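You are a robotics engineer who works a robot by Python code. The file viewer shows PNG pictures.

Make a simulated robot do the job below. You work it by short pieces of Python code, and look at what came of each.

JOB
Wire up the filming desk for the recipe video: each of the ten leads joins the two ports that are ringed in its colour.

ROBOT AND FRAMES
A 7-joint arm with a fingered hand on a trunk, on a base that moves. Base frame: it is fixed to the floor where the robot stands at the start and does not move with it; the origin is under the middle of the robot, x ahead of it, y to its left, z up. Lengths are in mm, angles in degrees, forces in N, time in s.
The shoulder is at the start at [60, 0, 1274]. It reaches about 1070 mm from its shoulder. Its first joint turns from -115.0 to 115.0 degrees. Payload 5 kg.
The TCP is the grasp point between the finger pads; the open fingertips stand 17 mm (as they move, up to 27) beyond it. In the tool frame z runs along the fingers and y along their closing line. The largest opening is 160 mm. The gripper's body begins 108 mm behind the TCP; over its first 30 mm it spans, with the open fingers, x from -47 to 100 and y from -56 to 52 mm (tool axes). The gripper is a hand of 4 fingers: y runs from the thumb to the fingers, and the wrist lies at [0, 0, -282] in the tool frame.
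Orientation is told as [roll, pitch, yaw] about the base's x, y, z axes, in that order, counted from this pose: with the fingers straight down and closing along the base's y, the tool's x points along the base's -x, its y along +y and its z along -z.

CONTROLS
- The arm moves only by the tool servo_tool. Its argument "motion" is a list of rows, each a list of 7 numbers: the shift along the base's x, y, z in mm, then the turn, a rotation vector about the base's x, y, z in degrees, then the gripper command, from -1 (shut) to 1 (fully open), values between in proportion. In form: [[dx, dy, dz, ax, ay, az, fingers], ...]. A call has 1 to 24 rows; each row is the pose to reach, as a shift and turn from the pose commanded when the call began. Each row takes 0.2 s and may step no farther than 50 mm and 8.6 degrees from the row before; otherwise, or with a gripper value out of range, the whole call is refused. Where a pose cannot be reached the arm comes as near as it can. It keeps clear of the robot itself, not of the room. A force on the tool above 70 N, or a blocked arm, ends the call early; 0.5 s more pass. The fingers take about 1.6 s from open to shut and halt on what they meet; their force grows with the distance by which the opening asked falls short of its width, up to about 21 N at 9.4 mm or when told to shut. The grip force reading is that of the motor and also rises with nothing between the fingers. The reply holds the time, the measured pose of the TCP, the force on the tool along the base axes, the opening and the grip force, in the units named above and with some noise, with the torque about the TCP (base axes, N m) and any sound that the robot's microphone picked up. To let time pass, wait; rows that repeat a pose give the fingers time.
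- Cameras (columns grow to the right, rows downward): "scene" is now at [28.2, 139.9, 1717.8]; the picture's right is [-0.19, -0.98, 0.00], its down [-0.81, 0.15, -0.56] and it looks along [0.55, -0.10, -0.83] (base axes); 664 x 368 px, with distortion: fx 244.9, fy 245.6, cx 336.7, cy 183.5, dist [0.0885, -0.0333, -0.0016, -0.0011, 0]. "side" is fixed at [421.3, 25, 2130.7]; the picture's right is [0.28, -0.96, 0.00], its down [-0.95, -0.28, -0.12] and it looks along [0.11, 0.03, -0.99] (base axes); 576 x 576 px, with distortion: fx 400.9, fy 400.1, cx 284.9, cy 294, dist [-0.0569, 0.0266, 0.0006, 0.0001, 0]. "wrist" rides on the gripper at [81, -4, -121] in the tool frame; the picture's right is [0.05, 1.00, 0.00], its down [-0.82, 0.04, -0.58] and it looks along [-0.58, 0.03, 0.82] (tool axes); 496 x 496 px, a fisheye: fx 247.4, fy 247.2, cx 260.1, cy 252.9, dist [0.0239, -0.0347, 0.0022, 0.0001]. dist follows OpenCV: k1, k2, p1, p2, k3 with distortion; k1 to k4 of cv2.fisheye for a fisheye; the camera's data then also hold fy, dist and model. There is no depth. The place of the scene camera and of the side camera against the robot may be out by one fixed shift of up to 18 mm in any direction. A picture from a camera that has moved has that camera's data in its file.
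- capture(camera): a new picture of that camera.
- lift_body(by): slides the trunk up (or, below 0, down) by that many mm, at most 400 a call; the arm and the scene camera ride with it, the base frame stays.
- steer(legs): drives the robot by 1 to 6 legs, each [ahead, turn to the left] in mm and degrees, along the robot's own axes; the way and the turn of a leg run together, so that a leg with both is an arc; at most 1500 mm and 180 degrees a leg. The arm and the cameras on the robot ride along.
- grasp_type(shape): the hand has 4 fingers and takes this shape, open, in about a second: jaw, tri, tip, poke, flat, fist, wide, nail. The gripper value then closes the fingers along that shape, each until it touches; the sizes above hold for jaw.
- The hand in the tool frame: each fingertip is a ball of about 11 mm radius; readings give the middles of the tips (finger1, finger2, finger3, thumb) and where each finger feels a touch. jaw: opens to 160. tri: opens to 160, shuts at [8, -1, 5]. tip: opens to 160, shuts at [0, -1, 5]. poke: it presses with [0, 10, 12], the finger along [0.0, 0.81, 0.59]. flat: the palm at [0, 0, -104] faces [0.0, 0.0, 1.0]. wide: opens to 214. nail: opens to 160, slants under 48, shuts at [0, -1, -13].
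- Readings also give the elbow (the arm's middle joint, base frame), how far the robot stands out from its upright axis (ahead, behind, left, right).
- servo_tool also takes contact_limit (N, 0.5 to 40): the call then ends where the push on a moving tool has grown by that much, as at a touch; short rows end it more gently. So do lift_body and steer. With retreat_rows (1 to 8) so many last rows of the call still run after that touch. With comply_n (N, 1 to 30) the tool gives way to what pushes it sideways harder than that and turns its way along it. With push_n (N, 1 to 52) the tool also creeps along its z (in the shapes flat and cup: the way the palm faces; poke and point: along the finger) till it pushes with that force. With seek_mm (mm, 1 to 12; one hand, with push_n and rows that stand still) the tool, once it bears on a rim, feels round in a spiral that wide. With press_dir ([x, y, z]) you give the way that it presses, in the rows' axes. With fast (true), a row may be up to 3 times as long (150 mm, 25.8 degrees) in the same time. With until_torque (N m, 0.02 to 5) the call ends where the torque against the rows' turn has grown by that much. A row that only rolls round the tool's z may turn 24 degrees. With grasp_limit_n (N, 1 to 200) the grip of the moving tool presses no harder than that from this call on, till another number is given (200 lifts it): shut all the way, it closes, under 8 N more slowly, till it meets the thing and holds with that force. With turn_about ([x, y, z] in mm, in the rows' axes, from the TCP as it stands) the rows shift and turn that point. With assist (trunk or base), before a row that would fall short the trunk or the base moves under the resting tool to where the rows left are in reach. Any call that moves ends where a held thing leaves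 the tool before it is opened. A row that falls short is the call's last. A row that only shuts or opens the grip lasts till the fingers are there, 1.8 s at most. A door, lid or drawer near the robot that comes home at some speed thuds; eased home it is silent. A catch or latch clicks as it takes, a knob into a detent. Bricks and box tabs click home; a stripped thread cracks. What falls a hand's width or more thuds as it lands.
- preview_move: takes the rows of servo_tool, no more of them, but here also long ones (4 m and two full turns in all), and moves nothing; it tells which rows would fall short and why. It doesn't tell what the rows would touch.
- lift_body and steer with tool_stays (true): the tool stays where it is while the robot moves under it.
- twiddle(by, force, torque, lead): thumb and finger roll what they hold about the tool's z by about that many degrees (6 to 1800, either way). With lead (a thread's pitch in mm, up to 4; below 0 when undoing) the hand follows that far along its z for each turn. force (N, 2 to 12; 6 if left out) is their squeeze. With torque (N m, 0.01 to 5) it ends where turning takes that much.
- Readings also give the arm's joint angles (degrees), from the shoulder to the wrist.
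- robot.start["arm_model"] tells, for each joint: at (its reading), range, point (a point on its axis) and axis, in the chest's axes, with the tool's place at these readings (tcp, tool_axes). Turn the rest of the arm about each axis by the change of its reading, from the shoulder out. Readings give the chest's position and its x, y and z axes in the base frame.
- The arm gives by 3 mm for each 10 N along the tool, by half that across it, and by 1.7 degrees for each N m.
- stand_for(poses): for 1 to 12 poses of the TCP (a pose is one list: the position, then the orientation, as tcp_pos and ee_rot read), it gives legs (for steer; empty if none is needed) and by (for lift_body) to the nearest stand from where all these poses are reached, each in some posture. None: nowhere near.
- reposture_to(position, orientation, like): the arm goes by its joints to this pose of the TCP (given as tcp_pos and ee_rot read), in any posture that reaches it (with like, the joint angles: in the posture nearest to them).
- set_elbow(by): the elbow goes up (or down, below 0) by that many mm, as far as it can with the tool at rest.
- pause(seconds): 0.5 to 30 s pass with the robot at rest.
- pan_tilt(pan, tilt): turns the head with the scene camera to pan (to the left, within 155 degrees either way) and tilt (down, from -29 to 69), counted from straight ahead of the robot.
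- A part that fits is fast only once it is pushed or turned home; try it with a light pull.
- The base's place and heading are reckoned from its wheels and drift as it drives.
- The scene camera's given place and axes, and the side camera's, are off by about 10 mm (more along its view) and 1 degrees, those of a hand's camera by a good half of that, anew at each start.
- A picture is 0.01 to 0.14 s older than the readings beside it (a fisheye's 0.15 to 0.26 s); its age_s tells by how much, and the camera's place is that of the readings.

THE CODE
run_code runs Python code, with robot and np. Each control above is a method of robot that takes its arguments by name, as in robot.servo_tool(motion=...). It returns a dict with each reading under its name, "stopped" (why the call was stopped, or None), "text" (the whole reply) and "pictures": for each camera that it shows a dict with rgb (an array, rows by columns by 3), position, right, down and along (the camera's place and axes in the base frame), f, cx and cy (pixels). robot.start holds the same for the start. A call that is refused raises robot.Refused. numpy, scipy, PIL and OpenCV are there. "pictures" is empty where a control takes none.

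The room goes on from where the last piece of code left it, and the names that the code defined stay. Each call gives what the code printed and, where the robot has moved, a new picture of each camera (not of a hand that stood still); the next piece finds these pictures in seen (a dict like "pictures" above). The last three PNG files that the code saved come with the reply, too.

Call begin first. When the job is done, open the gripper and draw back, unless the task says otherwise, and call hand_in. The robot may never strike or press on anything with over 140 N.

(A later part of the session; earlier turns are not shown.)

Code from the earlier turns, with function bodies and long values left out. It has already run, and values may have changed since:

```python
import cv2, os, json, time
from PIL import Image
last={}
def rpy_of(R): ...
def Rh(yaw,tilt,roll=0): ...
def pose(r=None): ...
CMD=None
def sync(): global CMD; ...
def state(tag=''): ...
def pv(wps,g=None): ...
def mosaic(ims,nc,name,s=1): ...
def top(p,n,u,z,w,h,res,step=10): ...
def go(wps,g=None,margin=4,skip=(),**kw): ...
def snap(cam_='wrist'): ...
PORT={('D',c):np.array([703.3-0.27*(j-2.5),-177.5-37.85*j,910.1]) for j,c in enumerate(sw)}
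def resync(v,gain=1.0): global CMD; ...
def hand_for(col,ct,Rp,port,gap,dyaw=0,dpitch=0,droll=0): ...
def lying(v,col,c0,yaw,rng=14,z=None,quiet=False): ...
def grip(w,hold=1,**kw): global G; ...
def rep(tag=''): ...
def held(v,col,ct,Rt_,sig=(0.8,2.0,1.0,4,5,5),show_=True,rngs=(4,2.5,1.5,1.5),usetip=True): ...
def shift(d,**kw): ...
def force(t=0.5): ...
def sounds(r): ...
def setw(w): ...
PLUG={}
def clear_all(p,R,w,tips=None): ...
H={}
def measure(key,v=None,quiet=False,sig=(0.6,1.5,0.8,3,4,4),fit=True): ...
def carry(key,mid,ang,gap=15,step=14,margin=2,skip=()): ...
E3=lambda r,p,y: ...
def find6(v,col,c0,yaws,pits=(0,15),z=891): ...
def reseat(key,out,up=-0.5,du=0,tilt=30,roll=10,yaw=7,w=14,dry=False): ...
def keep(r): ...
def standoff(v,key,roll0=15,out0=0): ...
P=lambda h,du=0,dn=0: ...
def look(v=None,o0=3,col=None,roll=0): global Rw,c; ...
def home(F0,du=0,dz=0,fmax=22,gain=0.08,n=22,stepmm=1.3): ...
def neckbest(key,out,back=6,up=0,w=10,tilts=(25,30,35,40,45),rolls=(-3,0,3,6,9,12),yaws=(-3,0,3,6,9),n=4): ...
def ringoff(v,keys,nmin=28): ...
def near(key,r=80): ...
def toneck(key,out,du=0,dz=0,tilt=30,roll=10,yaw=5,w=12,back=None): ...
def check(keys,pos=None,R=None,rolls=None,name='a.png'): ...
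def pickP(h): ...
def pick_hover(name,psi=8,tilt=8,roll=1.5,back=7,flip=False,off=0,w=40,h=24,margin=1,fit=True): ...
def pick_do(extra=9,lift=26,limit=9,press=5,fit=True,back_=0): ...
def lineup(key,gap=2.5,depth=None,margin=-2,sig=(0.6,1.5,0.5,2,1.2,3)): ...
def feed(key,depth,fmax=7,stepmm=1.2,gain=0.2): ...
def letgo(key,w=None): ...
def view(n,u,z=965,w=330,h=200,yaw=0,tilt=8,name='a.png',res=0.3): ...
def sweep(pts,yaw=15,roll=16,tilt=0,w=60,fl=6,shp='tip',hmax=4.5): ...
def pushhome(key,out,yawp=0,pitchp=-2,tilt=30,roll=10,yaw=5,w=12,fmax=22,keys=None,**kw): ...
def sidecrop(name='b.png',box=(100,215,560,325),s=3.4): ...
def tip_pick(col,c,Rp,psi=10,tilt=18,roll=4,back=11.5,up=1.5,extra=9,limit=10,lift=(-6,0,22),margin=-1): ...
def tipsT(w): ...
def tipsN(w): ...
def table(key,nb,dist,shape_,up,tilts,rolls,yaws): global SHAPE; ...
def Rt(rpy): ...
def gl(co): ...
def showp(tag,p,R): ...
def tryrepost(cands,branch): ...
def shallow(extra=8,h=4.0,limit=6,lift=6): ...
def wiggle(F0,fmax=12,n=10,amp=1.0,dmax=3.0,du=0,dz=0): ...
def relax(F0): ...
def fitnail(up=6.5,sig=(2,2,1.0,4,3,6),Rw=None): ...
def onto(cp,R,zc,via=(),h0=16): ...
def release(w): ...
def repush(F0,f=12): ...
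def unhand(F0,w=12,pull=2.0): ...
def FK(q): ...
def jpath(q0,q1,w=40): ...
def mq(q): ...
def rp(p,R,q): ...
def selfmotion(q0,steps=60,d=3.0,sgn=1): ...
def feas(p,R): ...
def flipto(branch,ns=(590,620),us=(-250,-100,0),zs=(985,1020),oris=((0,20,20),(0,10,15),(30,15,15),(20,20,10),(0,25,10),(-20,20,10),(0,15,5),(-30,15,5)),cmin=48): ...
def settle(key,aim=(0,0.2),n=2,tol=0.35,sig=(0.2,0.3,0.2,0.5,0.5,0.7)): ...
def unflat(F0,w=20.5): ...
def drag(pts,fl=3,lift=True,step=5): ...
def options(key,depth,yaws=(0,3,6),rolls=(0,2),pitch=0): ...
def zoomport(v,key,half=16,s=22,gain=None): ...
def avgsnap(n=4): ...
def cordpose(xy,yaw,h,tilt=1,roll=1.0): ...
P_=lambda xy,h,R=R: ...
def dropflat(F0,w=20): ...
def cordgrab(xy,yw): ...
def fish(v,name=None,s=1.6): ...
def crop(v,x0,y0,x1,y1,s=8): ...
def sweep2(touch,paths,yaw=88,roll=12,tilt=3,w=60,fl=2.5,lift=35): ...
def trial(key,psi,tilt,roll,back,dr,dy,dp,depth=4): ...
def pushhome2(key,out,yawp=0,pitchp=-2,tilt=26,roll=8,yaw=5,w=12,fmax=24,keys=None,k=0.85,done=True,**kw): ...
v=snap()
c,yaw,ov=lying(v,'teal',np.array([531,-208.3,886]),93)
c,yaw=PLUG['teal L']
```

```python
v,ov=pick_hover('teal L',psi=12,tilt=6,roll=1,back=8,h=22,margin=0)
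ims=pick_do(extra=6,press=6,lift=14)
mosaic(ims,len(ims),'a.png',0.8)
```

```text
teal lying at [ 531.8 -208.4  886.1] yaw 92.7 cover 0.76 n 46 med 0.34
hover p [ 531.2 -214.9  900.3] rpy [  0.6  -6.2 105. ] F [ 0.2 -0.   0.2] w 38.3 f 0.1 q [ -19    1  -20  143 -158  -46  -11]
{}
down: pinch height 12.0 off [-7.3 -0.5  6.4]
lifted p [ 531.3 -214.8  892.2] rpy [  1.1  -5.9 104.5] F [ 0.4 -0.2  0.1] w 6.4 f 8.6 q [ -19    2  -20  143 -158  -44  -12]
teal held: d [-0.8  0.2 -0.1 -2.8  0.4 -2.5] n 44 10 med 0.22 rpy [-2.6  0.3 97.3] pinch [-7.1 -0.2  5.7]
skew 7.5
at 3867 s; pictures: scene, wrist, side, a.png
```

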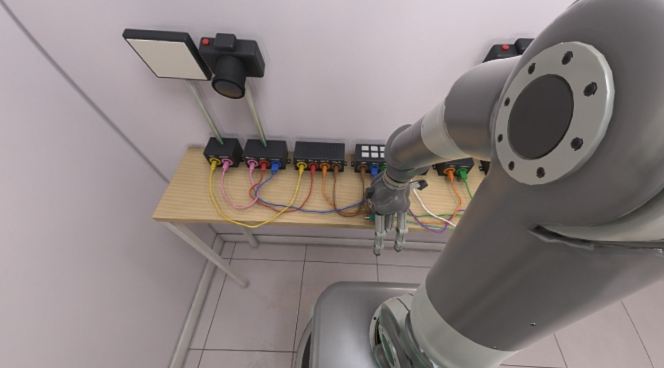

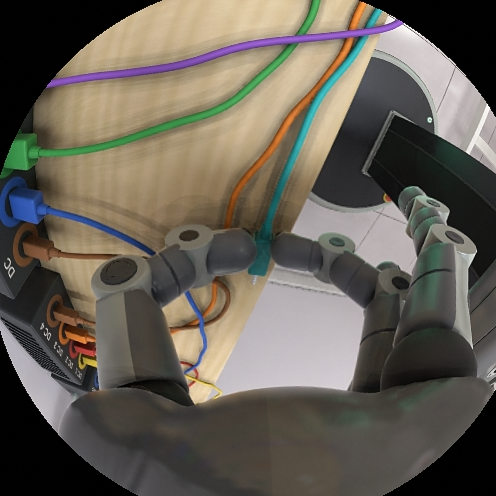

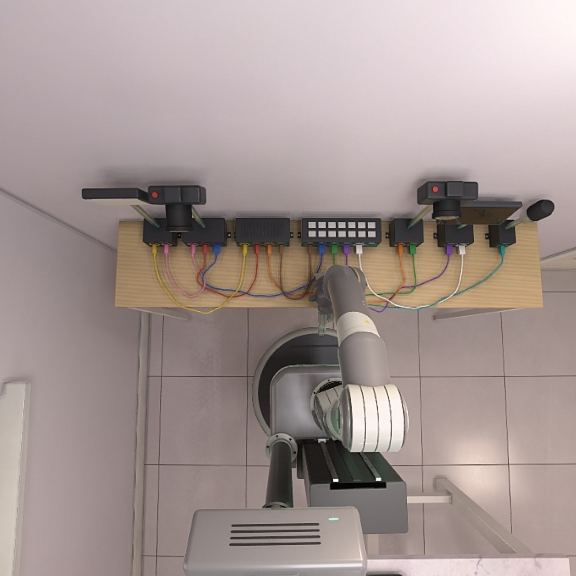

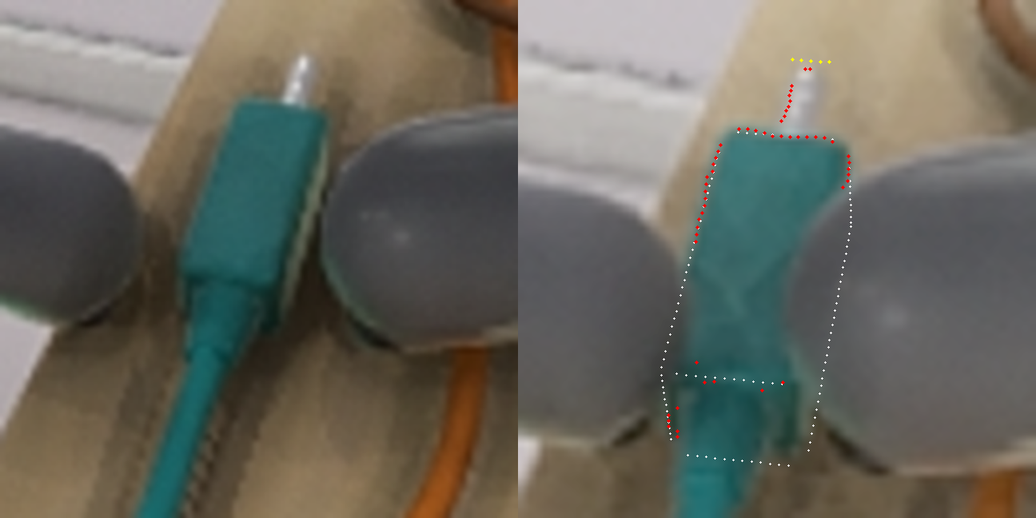

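```python
keep(robot.pause(seconds=4)); rep('after 4s')
v=snap(); ct,Rp,im=held(v,'teal',H['ct'],H['Rp']); H.update(ct=ct,Rp=Rp,v=v)
key=[k for k in PORT if k[0]=='D' and k[1]=='teal'][0]; print(key,PORT[key])
for pit in (0,-5):
    print('pitch',pit); options(key,5,yaws=(-3,0,3),rolls=(10,14,18,22),pitch=pit)
for p,R in [((500,-225,900),Rh(108,6,15)),((455,-250,900),Rh(112,6,22)),((455,-250,940),Rh(112,6,22)),((470,-270,980),Rh(100,8,22)),((540,-340,990),Rh(60,10,18))]:
    print(p,feas(np.array(p,float),R))
mosaic([im],1,'a.png',0.8)
```

```text
after 4s p [ 531.3 -214.8  892.2] rpy [  1.1  -5.9 104.5] F [-0.1 -0.2 -0.1] w 6.4 f 9.2 q [ -19    2  -20  143 -158  -44  -12]
   tips [[30.9, 94.9, 4.1], [-0.7, 13.5, -12.1], [-29.9, 95.1, 4.0], [0.5, -17.6, -14.3]]
   f2 at [0.7, 4.7, -12.1] rel [ 1.4 -8.8  0. ] world [ 527.5 -217.9  904.3]
   th at [-0.6, -7.0, -11.4] rel [-1.1 10.6  2.9] world [ 538.4 -213.6  903.5]
teal held: d [-0.   0.1 -0.  -1.6 -0.1  0.1] n 44 10 med 0.21 rpy [-4.2  0.3 97.3] pinch [-7.1 -0.3  5.8]
('D', 'teal') [ 702.91 -366.75  910.1 ]
pitch 0
roll 10 yaw -3 [15. -8.  2.] {('wrist', 'lens2'): -12.9, ('f3', 'D'): -4.4, ('f2', 'pDwhite'): 0.3, ('f3', 'pDgreen'): 3.8, ('f2', 'rDwhite'): 4.7}
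roll 10 yaw 0 [15. -8.  5.] {('wrist', 'lens2'): -16.7, ('f3', 'D'): 0.8, ('f2', 'pDwhite'): 1.5, ('f3', 'pDgreen'): 4.1, ('f2', 'rDwhite'): 5.8}
roll 10 yaw 3 [15. -8.  8.] {('wrist', 'lens2'): -20.6, ('f2', 'pDwhite'): 2.9, ('f3', 'pDgreen'): 4.5, ('f3', 'D'): 5.5, ('th', 'E'): 6.5}
roll 14 yaw -3 [19. -8.  2.] {('wrist', 'lens2'): -10.1, ('f3', 'D'): -4.3, ('f2', 'pDwhite'): 1.7, ('th', 'pEorange'): 5.0, ('f2', 'rDwhite'): 6.7}
roll 14 yaw 0 [19. -8.  5.] {('wrist', 'lens2'): -14.7, ('f3', 'D'): 0.8, ('f2', 'pDwhite'): 3.3, ('th', 'pEorange'): 3.8, ('th', 'rEorange'): 7.6}
roll 14 yaw 3 [19. -8.  8.] {('wrist', 'lens2'): -19.3, ('th', 'pEorange'): 2.8, ('f2', 'pDwhite'): 4.6, ('f3', 'D'): 5.8, ('th', 'E'): 6.5}
roll 18 yaw -3 [23. -9.  1.] {('wrist', 'lens2'): -6.2, ('f3', 'D'): -4.2, ('th', 'pEorange'): 0.6, ('f2', 'pDwhite'): 3.2, ('th', 'rEorange'): 4.2}
roll 18 yaw 0 [23. -9.  4.] {('wrist', 'lens2'): -11.3, ('th', 'pEorange'): -0.8, ('f3', 'D'): 0.8, ('th', 'rEorange'): 3.1, ('f2', 'pDwhite'): 4.9}
roll 18 yaw 3 [23. -9.  7.] {('wrist', 'lens2'): -16.5, ('th', 'pEorange'): -1.9, ('th', 'rEorange'): 3.0, ('f3', 'D'): 5.8, ('th', 'E'): 6.4}
roll 22 yaw -3 [28. -9.  0.] {('f3', 'D'): -4.0, ('th', 'pEorange'): -2.6, ('wrist', 'lens2'): -1.0, ('th', 'rEorange'): 0.7, ('f2', 'pDwhite'): 4.7}
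roll 22 yaw 0 [28. -9.  3.] {('wrist', 'lens2'): -6.5, ('th', 'pEorange'): -4.3, ('th', 'rEorange'): -0.7, ('f3', 'D'): 0.8, ('f2', 'pDwhite'): 6.3}
roll 22 yaw 3 [28. -9.  6.] {('wrist', 'lens2'): -11.9, ('th', 'pEorange'): -5.7, ('th', 'rEorange'): -0.6, ('f3', 'D'): 5.6, ('th', 'E'): 6.4}
pitch -5
roll 10 yaw -3 [ 15. -13.   2.] {('f3', 'D'): -2.8, ('f2', 'pDwhite'): -1.9, ('f2', 'rDwhite'): 1.9, ('f3', 'pDgreen'): 2.5, ('th', 'pEorange'): 8.0}
roll 10 yaw 0 [ 15. -13.   5.] {('f2', 'pDwhite'): -0.4, ('f3', 'D'): 2.4, ('f3', 'pDgreen'): 2.8, ('f2', 'rDwhite'): 3.1, ('th', 'pEorange'): 6.6}
roll 10 yaw 3 [ 15. -13.   8.] {('f2', 'pDwhite'): 1.4, ('f3', 'pDgreen'): 3.3, ('wrist', 'lens2'): 3.6, ('f2', 'rDwhite'): 4.0, ('th', 'pEorange'): 5.6}
roll 14 yaw -3 [ 19. -13.   2.] {('f3', 'D'): -2.1, ('f2', 'pDwhite'): -0.2, ('th', 'pEorange'): 3.3, ('f2', 'rDwhite'): 3.9, ('th', 'rEorange'): 6.8}
roll 14 yaw 0 [ 19. -13.   5.] {('f2', 'pDwhite'): 1.3, ('th', 'pEorange'): 1.7, ('f3', 'D'): 3.0, ('f2', 'rDwhite'): 5.3, ('th', 'rEorange'): 5.5}
roll 14 yaw 3 [ 19. -13.   8.] {('th', 'pEorange'): 0.6, ('f2', 'pDwhite'): 3.0, ('wrist', 'lens2'): 4.2, ('th', 'rEorange'): 4.9, ('f2', 'rDwhite'): 6.5}
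roll 18 yaw -3 [ 23. -14.   1.] {('f3', 'D'): -1.4, ('th', 'pEorange'): -0.6, ('f2', 'pDwhite'): 1.6, ('th', 'rEorange'): 2.7, ('f2', 'rDwhite'): 5.9}
roll 18 yaw 0 [ 23. -14.   4.] {('th', 'pEorange'): -2.4, ('th', 'rEorange'): 1.2, ('f2', 'pDwhite'): 3.1, ('f3', 'D'): 3.6, ('f2', 'rDwhite'): 7.3}
roll 18 yaw 3 [ 23. -14.   7.] {('th', 'pEorange'): -3.7, ('th', 'rEorange'): 0.8, ('f2', 'pDwhite'): 4.8, ('wrist', 'lens2'): 5.9, ('th', 'E'): 7.6}
roll 22 yaw -3 [ 27. -14.   0.] {('th', 'pEorange'): -3.1, ('f3', 'D'): -0.7, ('th', 'rEorange'): -0.3, ('f2', 'pDwhite'): 3.1, ('f2', 'rDwhite'): 7.9}
roll 22 yaw 0 [ 27. -14.   3.] {('th', 'pEorange'): -5.1, ('th', 'rEorange'): -1.8, ('f3', 'D'): 4.1, ('f2', 'pDwhite'): 4.9, ('th', 'table'): 8.0}
roll 22 yaw 3 [ 27. -14.   6.] {('th', 'pEorange'): -6.6, ('th', 'rEorange'): -2.1, ('f2', 'pDwhite'): 6.5, ('th', 'E'): 7.1, ('th', 'table'): 8.0}
(500, -225, 900) {1: np.float64(9.81189583787011), -1: np.float64(5.972417164747043)}
(455, -250, 900) {1: np.float64(6.998859424676425), -1: np.float64(1.9913557732053562)}
(455, -250, 940) {1: np.float64(8.729089847700038), -1: np.float64(2.500817250532748)}
(470, -270, 980) {1: np.float64(14.134335298577355), -1: np.float64(9.115638651521351)}
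(540, -340, 990) {1: np.float64(22.062080169740852), -1: np.float64(21.10449613532171)}
at 3871 s; pictures: scene, wrist, side, a.png
```

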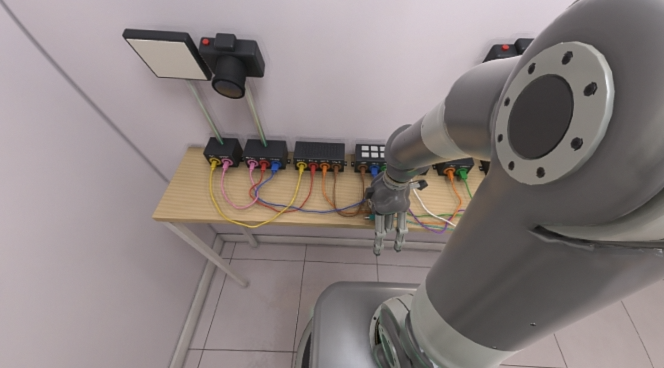

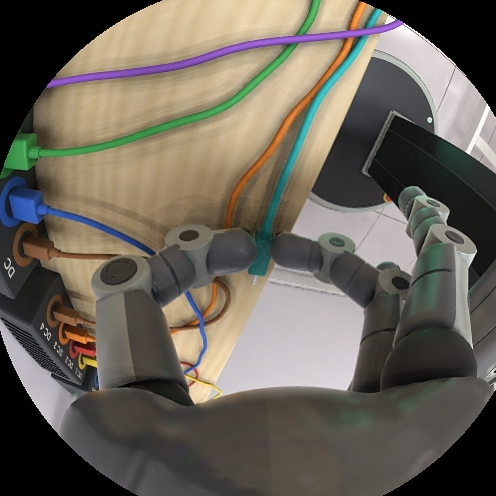

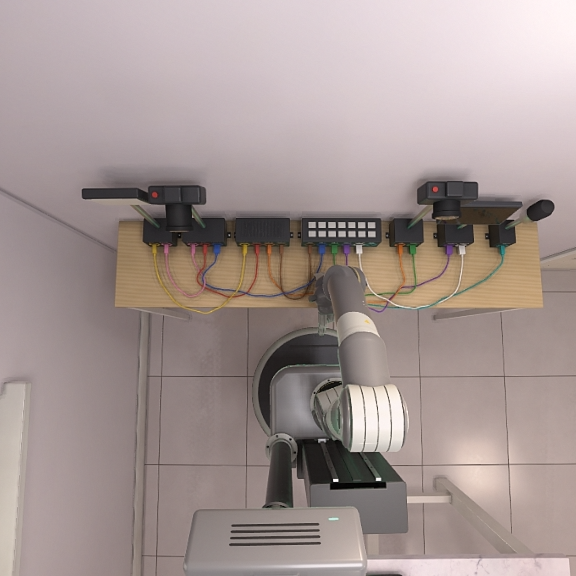

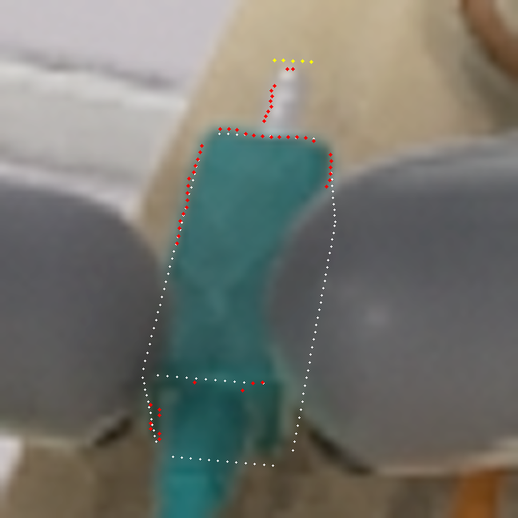

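```python
wps=[(np.array([515,-220,895.]),Rh(106,6,10)),(np.array([490,-230,897.]),Rh(109,6,20)),(np.array([462,-245,898.]),Rh(112,6,28))]
print(pv(wps)); print([feas(*w) for w in wps])
r=go(wps,step=8,astep=3,margin=None,contact_limit=3); state('out'); v=snap(); resync(v,.7)
Image.fromarray(top(v,520,-380,884,420,220,0.4,20)).save('a.png')
```

```text
(6, 'every row is in reach')
[{1: np.float64(8.507381332542025), -1: np.float64(6.480983723699637)}, {1: np.float64(11.405376841442603), -1: np.float64(6.368279577311597)}, {1: np.float64(11.705820380373268), -1: np.float64(4.953383922828095)}]
out p [ 462.5 -244.5  897.4] rpy [ 27.8  -6.1 112.1] F [-0.   0.3 -0.3] w 6.4 f 9.2 q [ -20   12  -18  136 -160  -71   -2]
at 3875 s; pictures: scene, wrist, side, a.png
```

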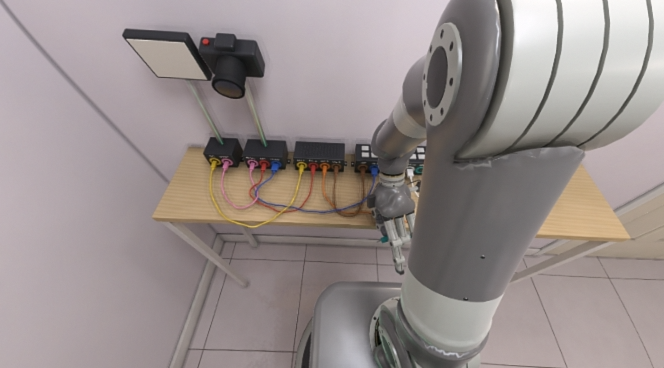

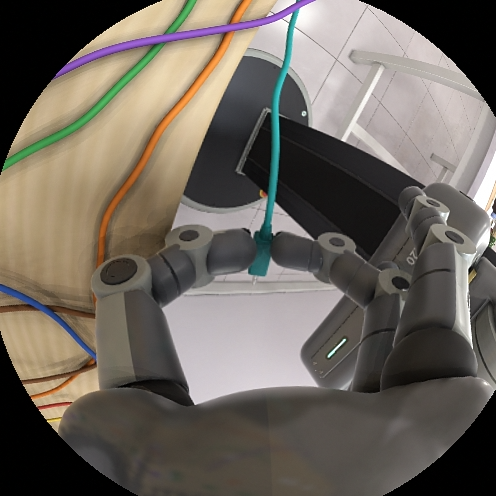

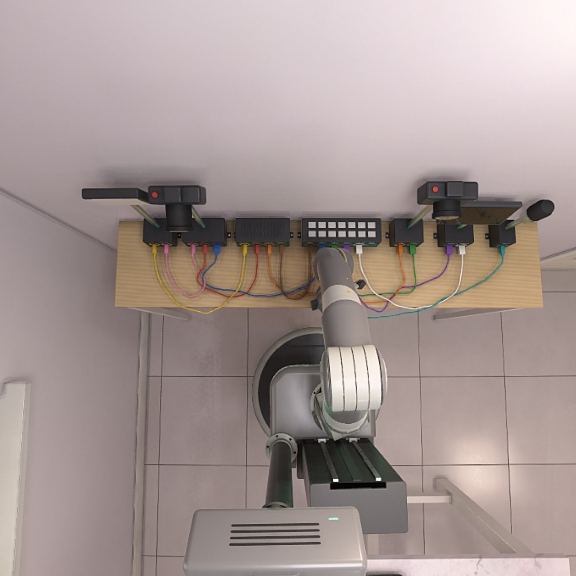

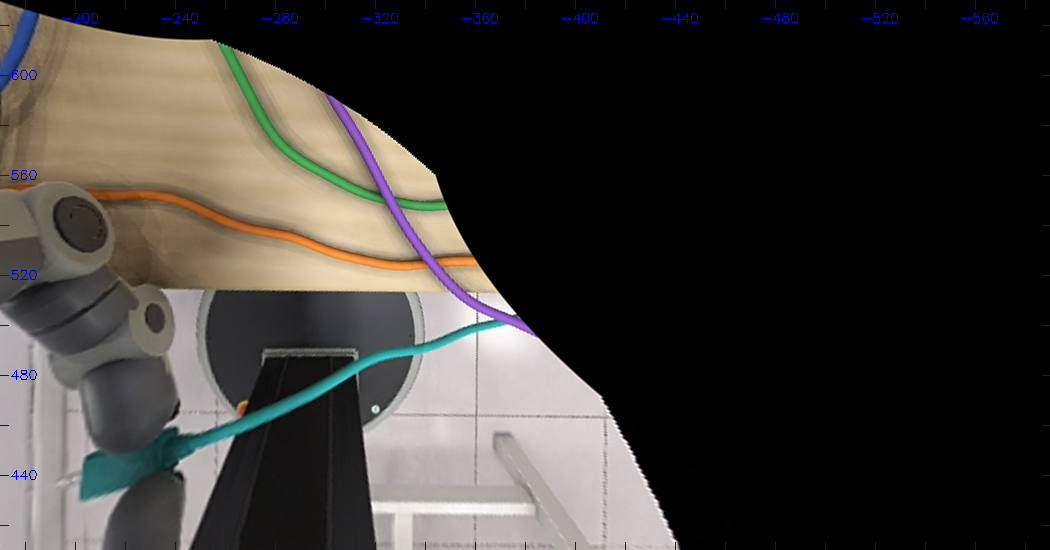

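```python
s=seen['side']['rgb']; Image.fromarray(cv2.resize(s[230:340,320:520],None,fx=6,fy=6,interpolation=cv2.INTER_CUBIC)).save('a.png')
for z in (920,950,980):
  for n in (445,462,475):
    print(n,z,[feas(np.array([n,-248,z*1.]),Rh(y,6,r)).get(-1) for y,r in ((112,28),(112,34),(100,30))])
```

```text
445 920 [np.float64(3.7848375342935014), np.float64(6.023941479944654), np.float64(8.88611062737462)]
462 920 [np.float64(4.828585925794556), np.float64(7.011057499468421), np.float64(10.031321482761712)]
475 920 [np.float64(5.6443712106118085), np.float64(7.787803232665908), np.float64(10.917894981441123)]
445 950 [np.float64(4.594732053663677), np.float64(6.860291015776767), np.float64(9.532588433783246)]
462 950 [np.float64(5.558484741940504), np.float64(7.785645605299607), np.float64(10.615775865084743)]
475 950 [np.float64(6.320455896762326), np.float64(8.526099245037983), np.float64(11.466824306789249)]
445 980 [np.float64(5.96819870829421), np.float64(8.24658142763974), np.float64(10.767624792153299)]
462 980 [np.float64(6.823835172374913), np.float64(9.084022126141292), np.float64(11.759821915973333)]
475 980 [np.float64(7.513176241475804), np.float64(9.769376107566103), np.float64(12.555112610970525)]
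at 3875 s; pictures: a.png
```

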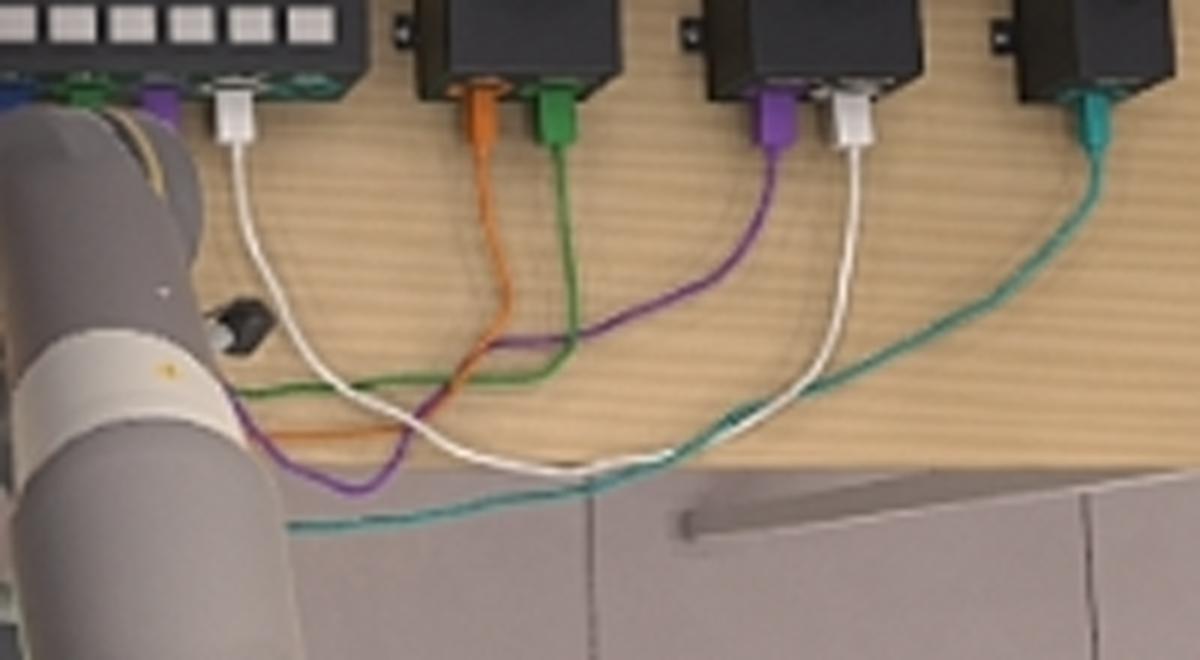

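```python
wps=[(np.array([458,-255,945.]),Rh(108,6,28)),(np.array([465,-272,990.]),Rh(100,8,26))]
print(pv(wps)); r=go(wps,step=10,astep=3,margin=None,contact_limit=3); state('up')
s1=snap(); a=robot.capture(camera='side')['pictures']['side']['rgb']
if not r['stopped']:
    wps=[(np.array([520,-300,1000.]),Rh(80,10,22))]
    print(pv(wps)); r=go(wps,step=10,astep=3,margin=2,contact_limit=3); state('over')
b=robot.capture(camera='side')['pictures']['side']['rgb']
Image.fromarray(np.vstack([cv2.resize(x[230:340,320:520],None,fx=5,fy=5,interpolation=cv2.INTER_CUBIC) for x in (a,b)])).save('a.png')
```

```text
(4, 'every row is in reach')
up p [ 462.1 -272.1  990. ] rpy [ 26.3  -8.1 100. ] F [-0.1  0.3 -0.3] w 6.4 f 9.0 q [ -16    1  -24  131 -154  -90    8]
(3, 'every row is in reach')
over p [ 520.9 -299.5  999.9] rpy [21.7 -9.8 80.1] F [-0.3  0.6 -0.6] w 6.4 f 9.4 q [ -10    5  -29  124 -145  -90   12]
at 3883 s; pictures: scene, wrist, side, a.png
```

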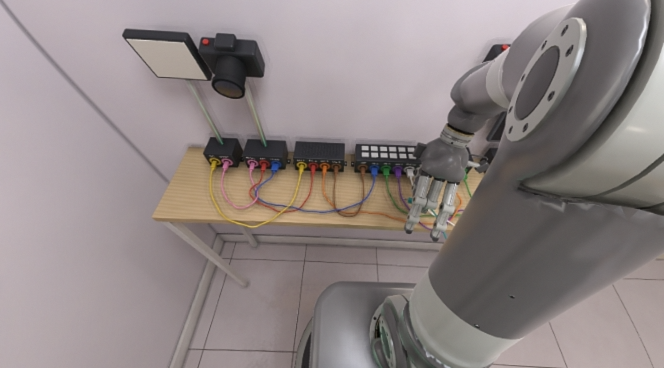

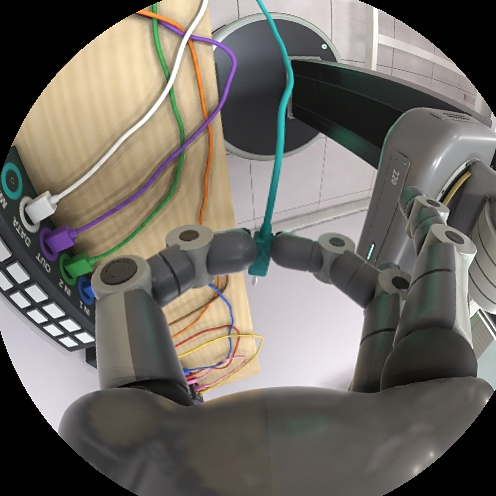

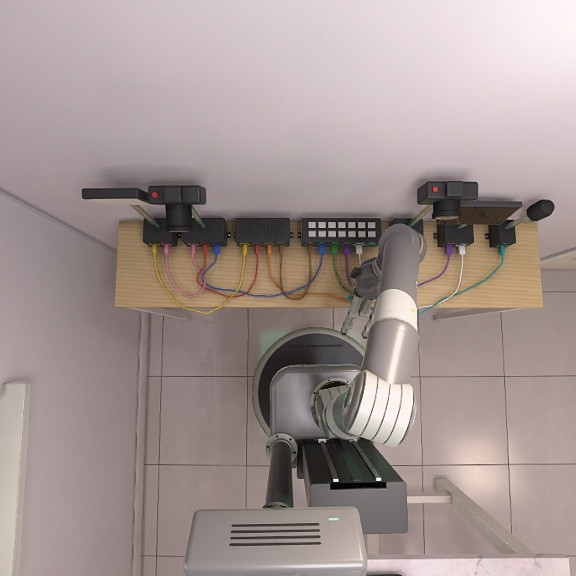

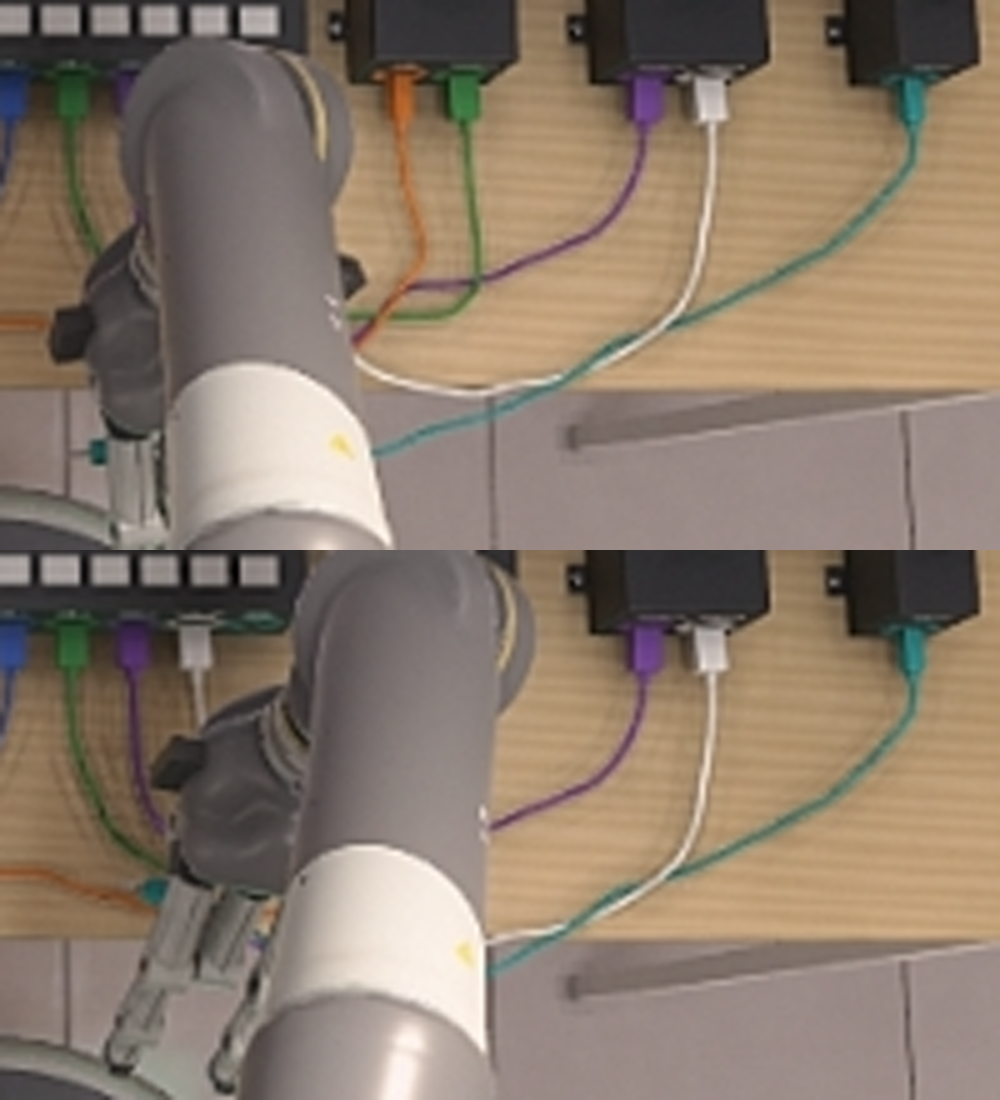

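```python
key=('D','teal')
v=snap(); ct,Rp,im=held(v,'teal',H['ct'],H['Rp']); H.update(ct=ct,Rp=Rp,v=v)
for pit in (-4,-5,-6):
    print('pitch',pit); options(key,5,yaws=(1,2),rolls=(11,13),pitch=pit)
ang=dict(dyaw=1.5,dpitch=-5,droll=12.5)
mid=[(np.array([570,-340,990.]),Rh(45,15,20)),(np.array([620,-362,950.]),Rh(14,15,17))]
p,R=hand_for('teal',H['ct'],H['Rp'],PORT[key],15,**ang); print(p.round(1),rpy_of(R).round(1),feas(p,R),pv(mid+[(p,R)]))
im=carry(key,mid,ang,gap=15,step=12,margin=2)
mosaic([im],1,'a.png',0.9)
```

```text
teal held: d [ 0.7  0.4  0.4  1.5  1.3 -0.7] n 49 16 med 0.32 rpy [17.9  0.1 75.4] pinch [-7.8 -0.7  5.4]
pitch -4
roll 11 yaw 1 [ 14. -13.   7.] {('f2', 'pDwhite'): 0.8, ('f3', 'pDgreen'): 2.5, ('f2', 'rDwhite'): 3.3, ('f3', 'D'): 5.5, ('th', 'pEorange'): 6.6}
roll 11 yaw 2 [ 14. -13.   8.] {('f2', 'pDwhite'): 1.4, ('f3', 'pDgreen'): 2.7, ('f2', 'rDwhite'): 3.7, ('th', 'pEorange'): 6.3, ('f3', 'pDpurple'): 6.5}
roll 13 yaw 1 [ 16. -13.   6.] {('f2', 'pDwhite'): 1.6, ('th', 'pEorange'): 4.1, ('f2', 'rDwhite'): 4.5, ('f3', 'D'): 5.7, ('f3', 'pDgreen'): 5.8}
roll 13 yaw 2 [ 16. -13.   7.] {('f2', 'pDwhite'): 2.2, ('th', 'pEorange'): 3.8, ('f2', 'rDwhite'): 4.9, ('f3', 'pDgreen'): 5.9, ('wrist', 'lens2'): 7.1}
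pitch -5
roll 11 yaw 1 [ 14. -14.   7.] {('f2', 'pDwhite'): 0.6, ('f3', 'pDgreen'): 2.2, ('f2', 'rDwhite'): 2.7, ('f3', 'D'): 5.8, ('th', 'pEorange'): 6.2}
roll 11 yaw 2 [ 14. -14.   8.] {('f2', 'pDwhite'): 1.2, ('f3', 'pDgreen'): 2.4, ('f2', 'rDwhite'): 3.1, ('th', 'pEorange'): 5.8, ('f3', 'pDpurple'): 6.3}
roll 13 yaw 1 [ 16. -14.   6.] {('f2', 'pDwhite'): 1.3, ('th', 'pEorange'): 3.7, ('f2', 'rDwhite'): 3.9, ('f3', 'pDgreen'): 5.5, ('f3', 'D'): 6.0}
roll 13 yaw 2 [ 16. -14.   7.] {('f2', 'pDwhite'): 1.9, ('th', 'pEorange'): 3.3, ('f2', 'rDwhite'): 4.3, ('f3', 'pDgreen'): 5.6, ('th', 'rEorange'): 7.2}
pitch -6
roll 11 yaw 1 [ 14. -15.   7.] {('f2', 'pDwhite'): 0.4, ('f3', 'pDgreen'): 1.9, ('f2', 'rDwhite'): 2.1, ('th', 'pEorange'): 5.7, ('f3', 'D'): 6.0}
roll 11 yaw 2 [ 14. -15.   8.] {('f2', 'pDwhite'): 1.0, ('f3', 'pDgreen'): 2.1, ('f2', 'rDwhite'): 2.6, ('th', 'pEorange'): 5.4, ('f3', 'pDpurple'): 6.1}
roll 13 yaw 1 [ 16. -15.   6.] {('f2', 'pDwhite'): 1.1, ('th', 'pEorange'): 3.2, ('f2', 'rDwhite'): 3.3, ('f3', 'pDgreen'): 5.2, ('f3', 'D'): 6.4}
roll 13 yaw 2 [ 16. -15.   7.] {('f2', 'pDwhite'): 1.7, ('th', 'pEorange'): 2.9, ('f2', 'rDwhite'): 3.8, ('f3', 'pDgreen'): 5.3, ('th', 'rEorange'): 6.7}
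[ 654.7 -364.2  900.1] [ 15.8 -14.4   7. ] {1: np.float64(15.61038638190027), -1: np.float64(21.629294123918157)} (12, 'every row is in reach')
pre p [ 654.3 -364.4  898.8] rpy [ 15.7 -14.4   7.1] F [-0.1 -0.7 -0.1] w 6.4 f 8.4 q [  -1   19  -35  126 -119  -55   30]
teal held: d [0.2 0.1 0.  2.1 1.  0.9] n 48 5 med 0.33 rpy [14.4 -4.2  2.5] pinch [-8.  -0.8  5.3]
ring [ 702.9 -367.2  909.2] Xr [ 702.7 -367.3  909.3] n 69
tip-port [-16.1   1.7  -0.7]
at 3889 s; pictures: scene, wrist, side, a.png
```

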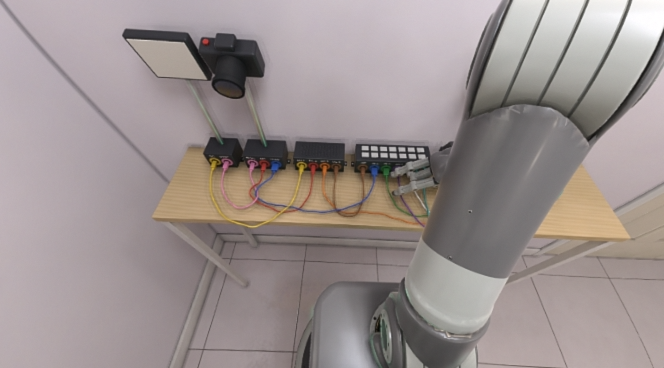

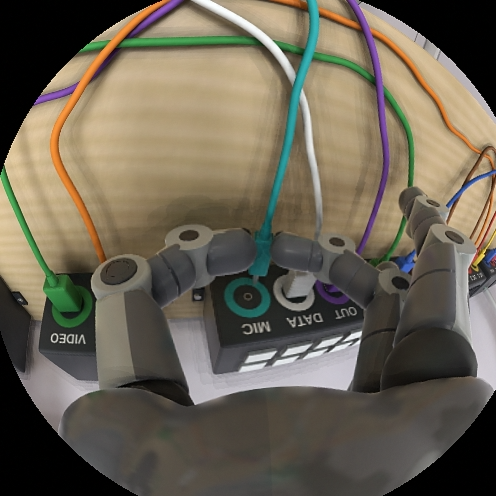

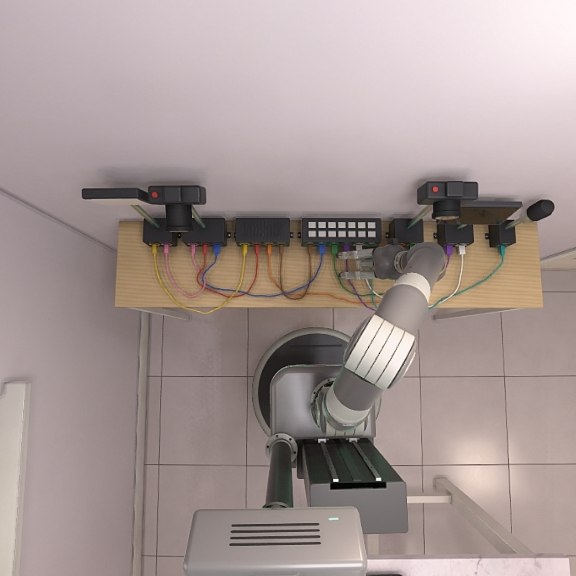

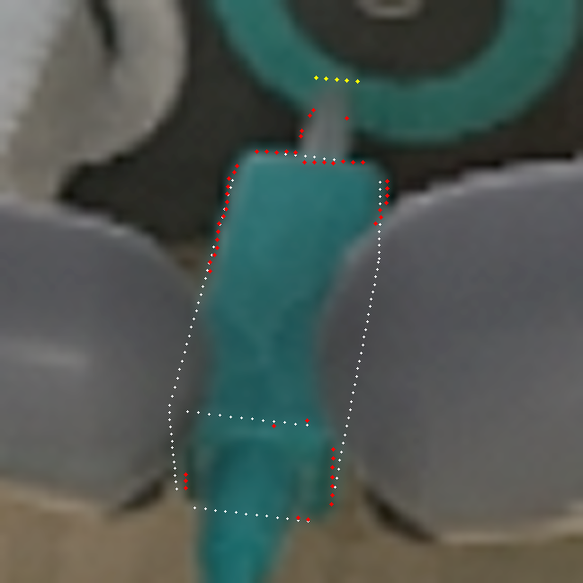

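```python
for pit in (-3,-4):
    print('pitch',pit); options(key,5,yaws=(1,2.5),rolls=(15,17),pitch=pit)
H['ang']=dict(dyaw=2,dpitch=-3.5,droll=16)
ims=lineup(key,gap=2.5,depth=5,margin=0)
im=settle(key,aim=(0,0.4))
mosaic([ims[1],im],2,'a.png',0.85); state('lined')
```

```text
pitch -3
roll 15 yaw 1 [ 16. -13.   5.] {('f2', 'pDwhite'): 1.7, ('f3', 'D'): 3.7, ('th', 'pEorange'): 4.3, ('f2', 'rDwhite'): 5.0, ('f3', 'pDgreen'): 6.3}
roll 15 yaw 2.5 [ 16. -13.   7.] {('f2', 'pDwhite'): 2.6, ('th', 'pEorange'): 3.8, ('f2', 'rDwhite'): 5.5, ('f3', 'D'): 6.3, ('f3', 'pDgreen'): 6.6}
roll 17 yaw 1 [ 18. -13.   5.] {('th', 'pEorange'): 1.9, ('f2', 'pDwhite'): 2.5, ('f3', 'D'): 3.9, ('th', 'rEorange'): 5.6, ('f2', 'rDwhite'): 6.1}
roll 17 yaw 2.5 [ 18. -13.   6.] {('th', 'pEorange'): 1.3, ('f2', 'pDwhite'): 3.3, ('th', 'rEorange'): 5.2, ('f3', 'D'): 6.4, ('f2', 'rDwhite'): 6.7}
pitch -4
roll 15 yaw 1 [ 16. -14.   5.] {('f2', 'pDwhite'): 1.4, ('th', 'pEorange'): 3.9, ('f3', 'D'): 4.1, ('f2', 'rDwhite'): 4.3, ('f3', 'pDgreen'): 6.1}
roll 15 yaw 2.5 [ 16. -14.   7.] {('f2', 'pDwhite'): 2.3, ('th', 'pEorange'): 3.3, ('f2', 'rDwhite'): 4.9, ('f3', 'pDgreen'): 6.3, ('f3', 'D'): 6.6}
roll 17 yaw 1 [ 18. -14.   5.] {('th', 'pEorange'): 1.4, ('f2', 'pDwhite'): 2.2, ('f3', 'D'): 4.3, ('th', 'rEorange'): 5.1, ('f2', 'rDwhite'): 5.5}
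roll 17 yaw 2.5 [ 18. -14.   6.] {('th', 'pEorange'): 0.9, ('f2', 'pDwhite'): 3.1, ('th', 'rEorange'): 4.7, ('f2', 'rDwhite'): 6.1, ('f3', 'D'): 6.8}
teal held: d [ 0.1 -0.1 -0.   0.9  0.3  0.4] n 48 6 med 0.28 rpy [15.3 -4.   3. ] pinch [-8.1 -0.7  5.4]
ring [ 702.9 -367.2  909.2] Xr [ 702.7 -367.3  909.3] n 69
tip-port [-16.1   2.   -0.8]
at depth 5 [ 16. -14.   6.] {('f2', 'pDwhite'): 2.0, ('th', 'pEorange'): 2.6, ('f2', 'rDwhite'): 4.6, ('f3', 'D'): 5.2, ('f3', 'pDgreen'): 6.2}
teal held: d [ 0.2  0.1  0.1  0.3  0.2 -0.3] n 47 0 med 0.24 rpy [16.5 -3.3  1.1] pinch [-8.3 -0.8  5.3]
ring [ 702.9 -367.3  909.8] Xr [ 703.8 -367.   909.2] n 55
tip-port [-2.1 -0.3  0.4]
tip-port [-2.1 -0.3  0.3] [ 703.2 -367.   909.5]
lined p [ 667.1 -365.3  900.8] rpy [ 16.7 -14.    5.4] F [-0.2 -0.4 -0.4] w 6.4 f 8.3 q [  -1   21  -34  123 -118  -57   32]
at 3892 s; pictures: scene, wrist, side, a.png
```

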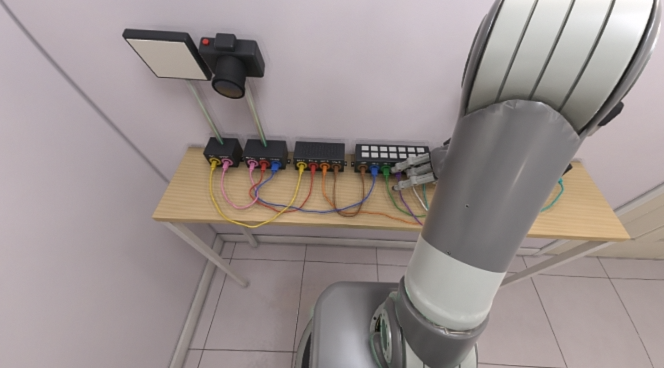

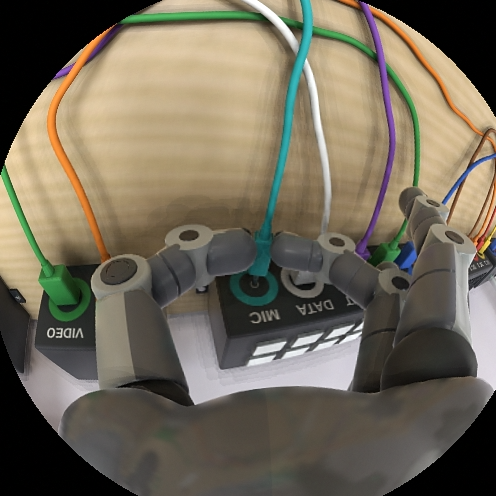

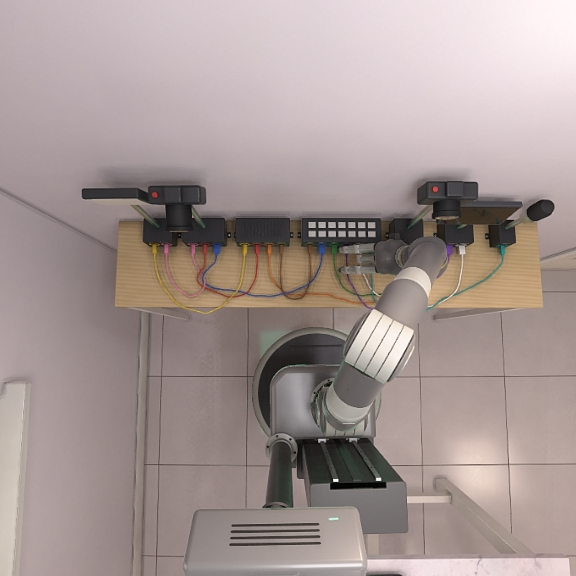

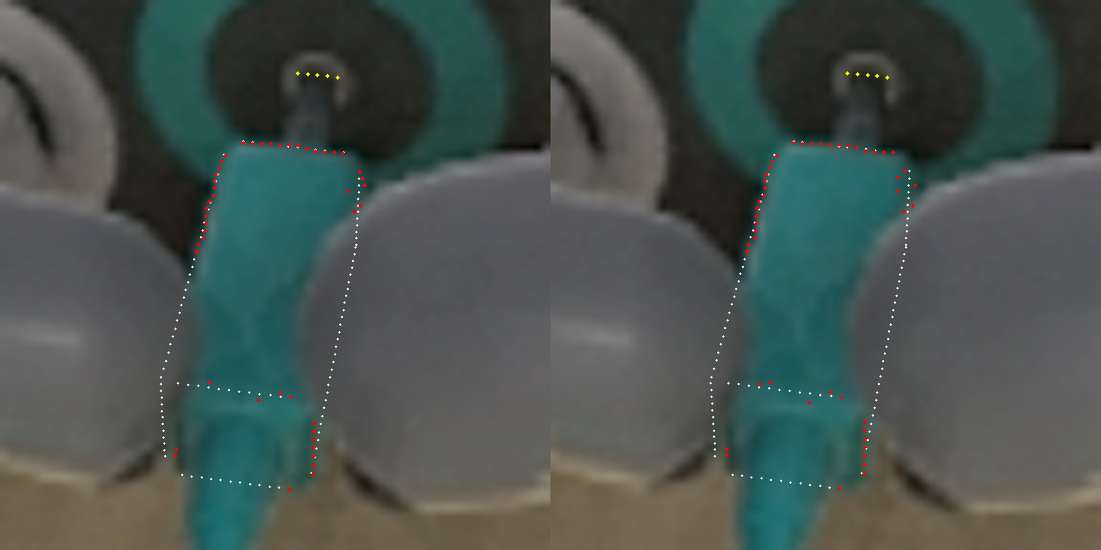

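```python
grip(0,hold=2,grasp_limit_n=12)
im0=settle(key,aim=(0,0.6),tol=0.3)
im=feed(key,8,fmax=7)
mosaic([im0,im],2,'a.png',0.85); rep('fed')
```

```text
tip-port [-2.2 -0.1  0.4] [ 703.3 -367.   909.5]
-1.0:(0.0,0.2,0.1) 0.3:(0.2,0.1,-0.3) 0.9:(-1.2,-0.3,-0.1) 1.7:(-2.0,-0.4,-0.3) 2.4:(-3.1,-0.2,0.3) 2.7:(-5.1,-0.6,0.5) 3.2:(-6.6,-0.6,0.1) 4.1:(-7.3,-1.1,1.3)
teal held: d [-0.5  0.1 -0.4  0.2 -0.   1.4] n 49 0 med 0.24 rpy [16.7 -3.6  2.9] pinch [-7.8 -0.9  5.7]
ring [ 702.9 -367.4  909.8] Xr [ 702.9 -367.4  909.8] n 43
tip-port [4.1 0.2 0.6]
fed p [ 673.9 -366.8  901.8] rpy [ 16.8 -13.9   5.4] F [-7.5 -1.2  1.1] w 5.5 f 12.1 q [  -1   22  -34  122 -118  -58   33]
   tips [[30.9, 94.9, 4.1], [-0.7, 13.5, -12.1], [-29.7, 94.7, 4.4], [0.5, -17.6, -14.3]]
   f2 at [1.0, 5.4, -10.3] rel [ 1.7 -8.1  1.8] world [ 670.  -365.   912.6]
   th at [-1.2, -6.6, -10.6] rel [-1.7 11.   3.7] world [ 674.  -376.3  910.1]
at 3903 s; pictures: scene, wrist, side, a.png
```

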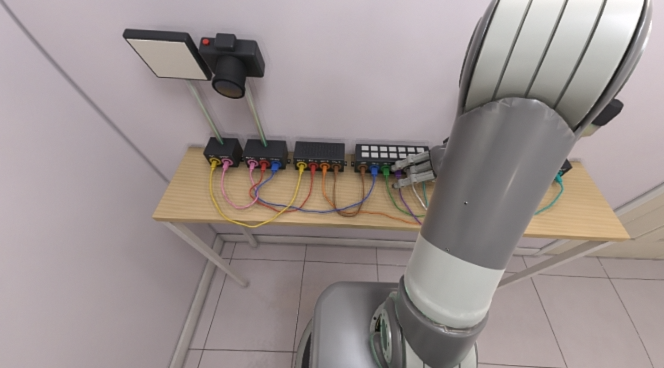

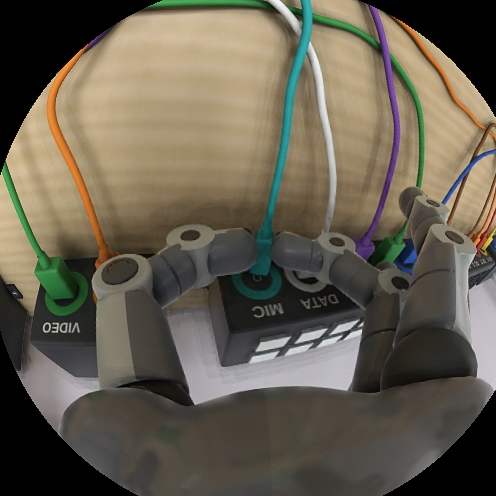

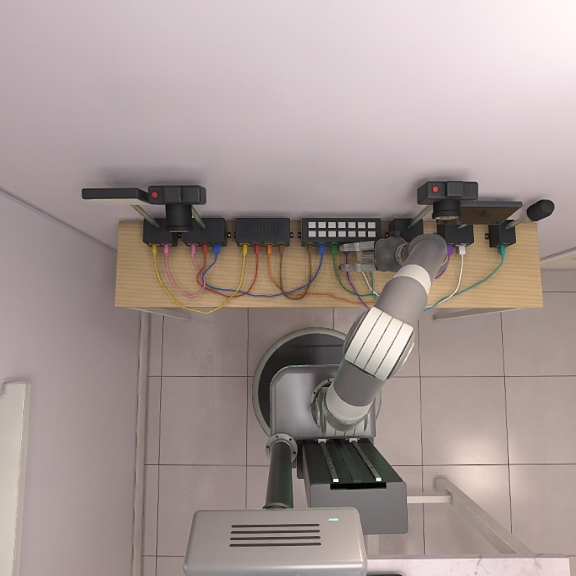

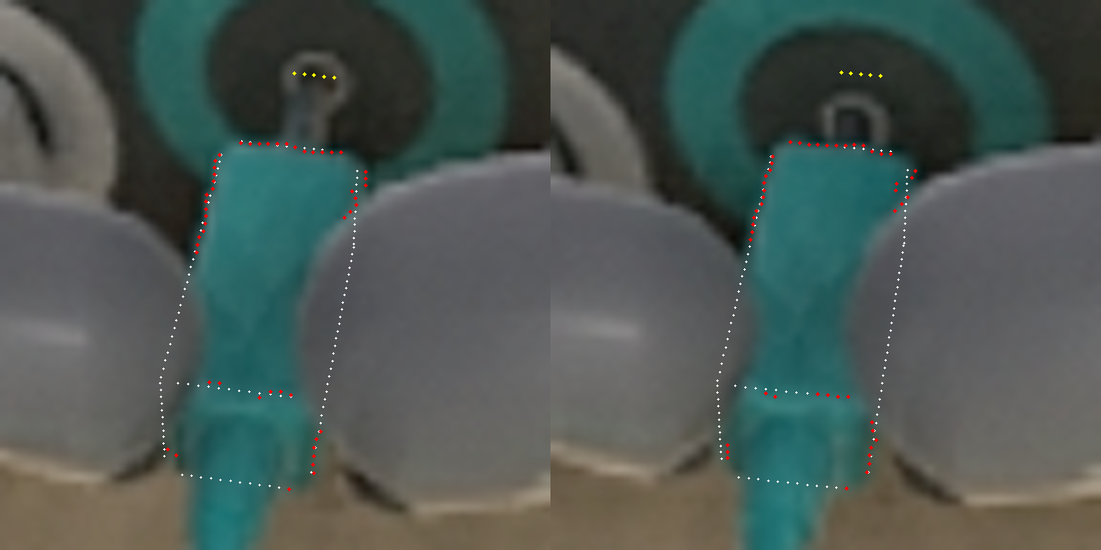

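```python
adv=wiggle(H['F0'],fmax=10,n=8,amp=0.7,dmax=3.5,du=0,dz=0.8)
v,X,e,im=measure(key,sig=(1.5,1.5,1,3,3,4)); H['e']=e
mosaic([im],1,'a.png',0.85); rep('wig'); print(clear_all(*pose(),last['grip_width']))
```

```text
1.9:(-6.8,-1.9,1.5) 2.0:(-8.0,-0.9,1.1) 2.2:(-9.6,0.5,1.7) 2.5:(-11.7,-0.2,2.8) 2.6:(-10.4,-1.5,1.7) 3.3:(-10.3,-1.0,0.7) 3.4:(-10.3,-0.4,2.7) 4.2:(-11.9,-0.4,3.1)
teal held: d [-0.3  0.1 -0.2 -0.4  2.   0.9] n 46 0 med 0.24 rpy [16.3 -1.9  4.2] pinch [-7.7 -0.2  5.7]
ring [ 702.9 -367.1  911. ] Xr [ 704.6 -366.4  909.8] n 36
tip-port [ 7.4  1.  -0.3]
wig p [ 678.6 -365.9  902.8] rpy [ 16.9 -13.9   5.5] F [-10.8  -0.4   1.6] w 6.2 f 11.9 q [  -1   22  -34  121 -118  -58   34]
   tips [[30.9, 94.9, 4.1], [-0.7, 13.5, -12.1], [-29.7, 94.7, 4.4], [0.8, -16.0, -13.9]]
   f2 at [2.2, 6.5, -10.0] rel [ 2.9 -7.   2.1] world [ 673.4 -363.1  913.4]
   th at [-1.6, -7.0, -10.6] rel [-2.4  9.   3.3] world [ 679.1 -375.7  911.1]
{('f3', 'D'): 0.8, ('f2', 'pDwhite'): 2.3, ('th', 'pEorange'): 4.1, ('f2', 'rDwhite'): 7.4, ('wrist', 'lens2'): 7.5}
at 3916 s; pictures: scene, wrist, side, a.png
```

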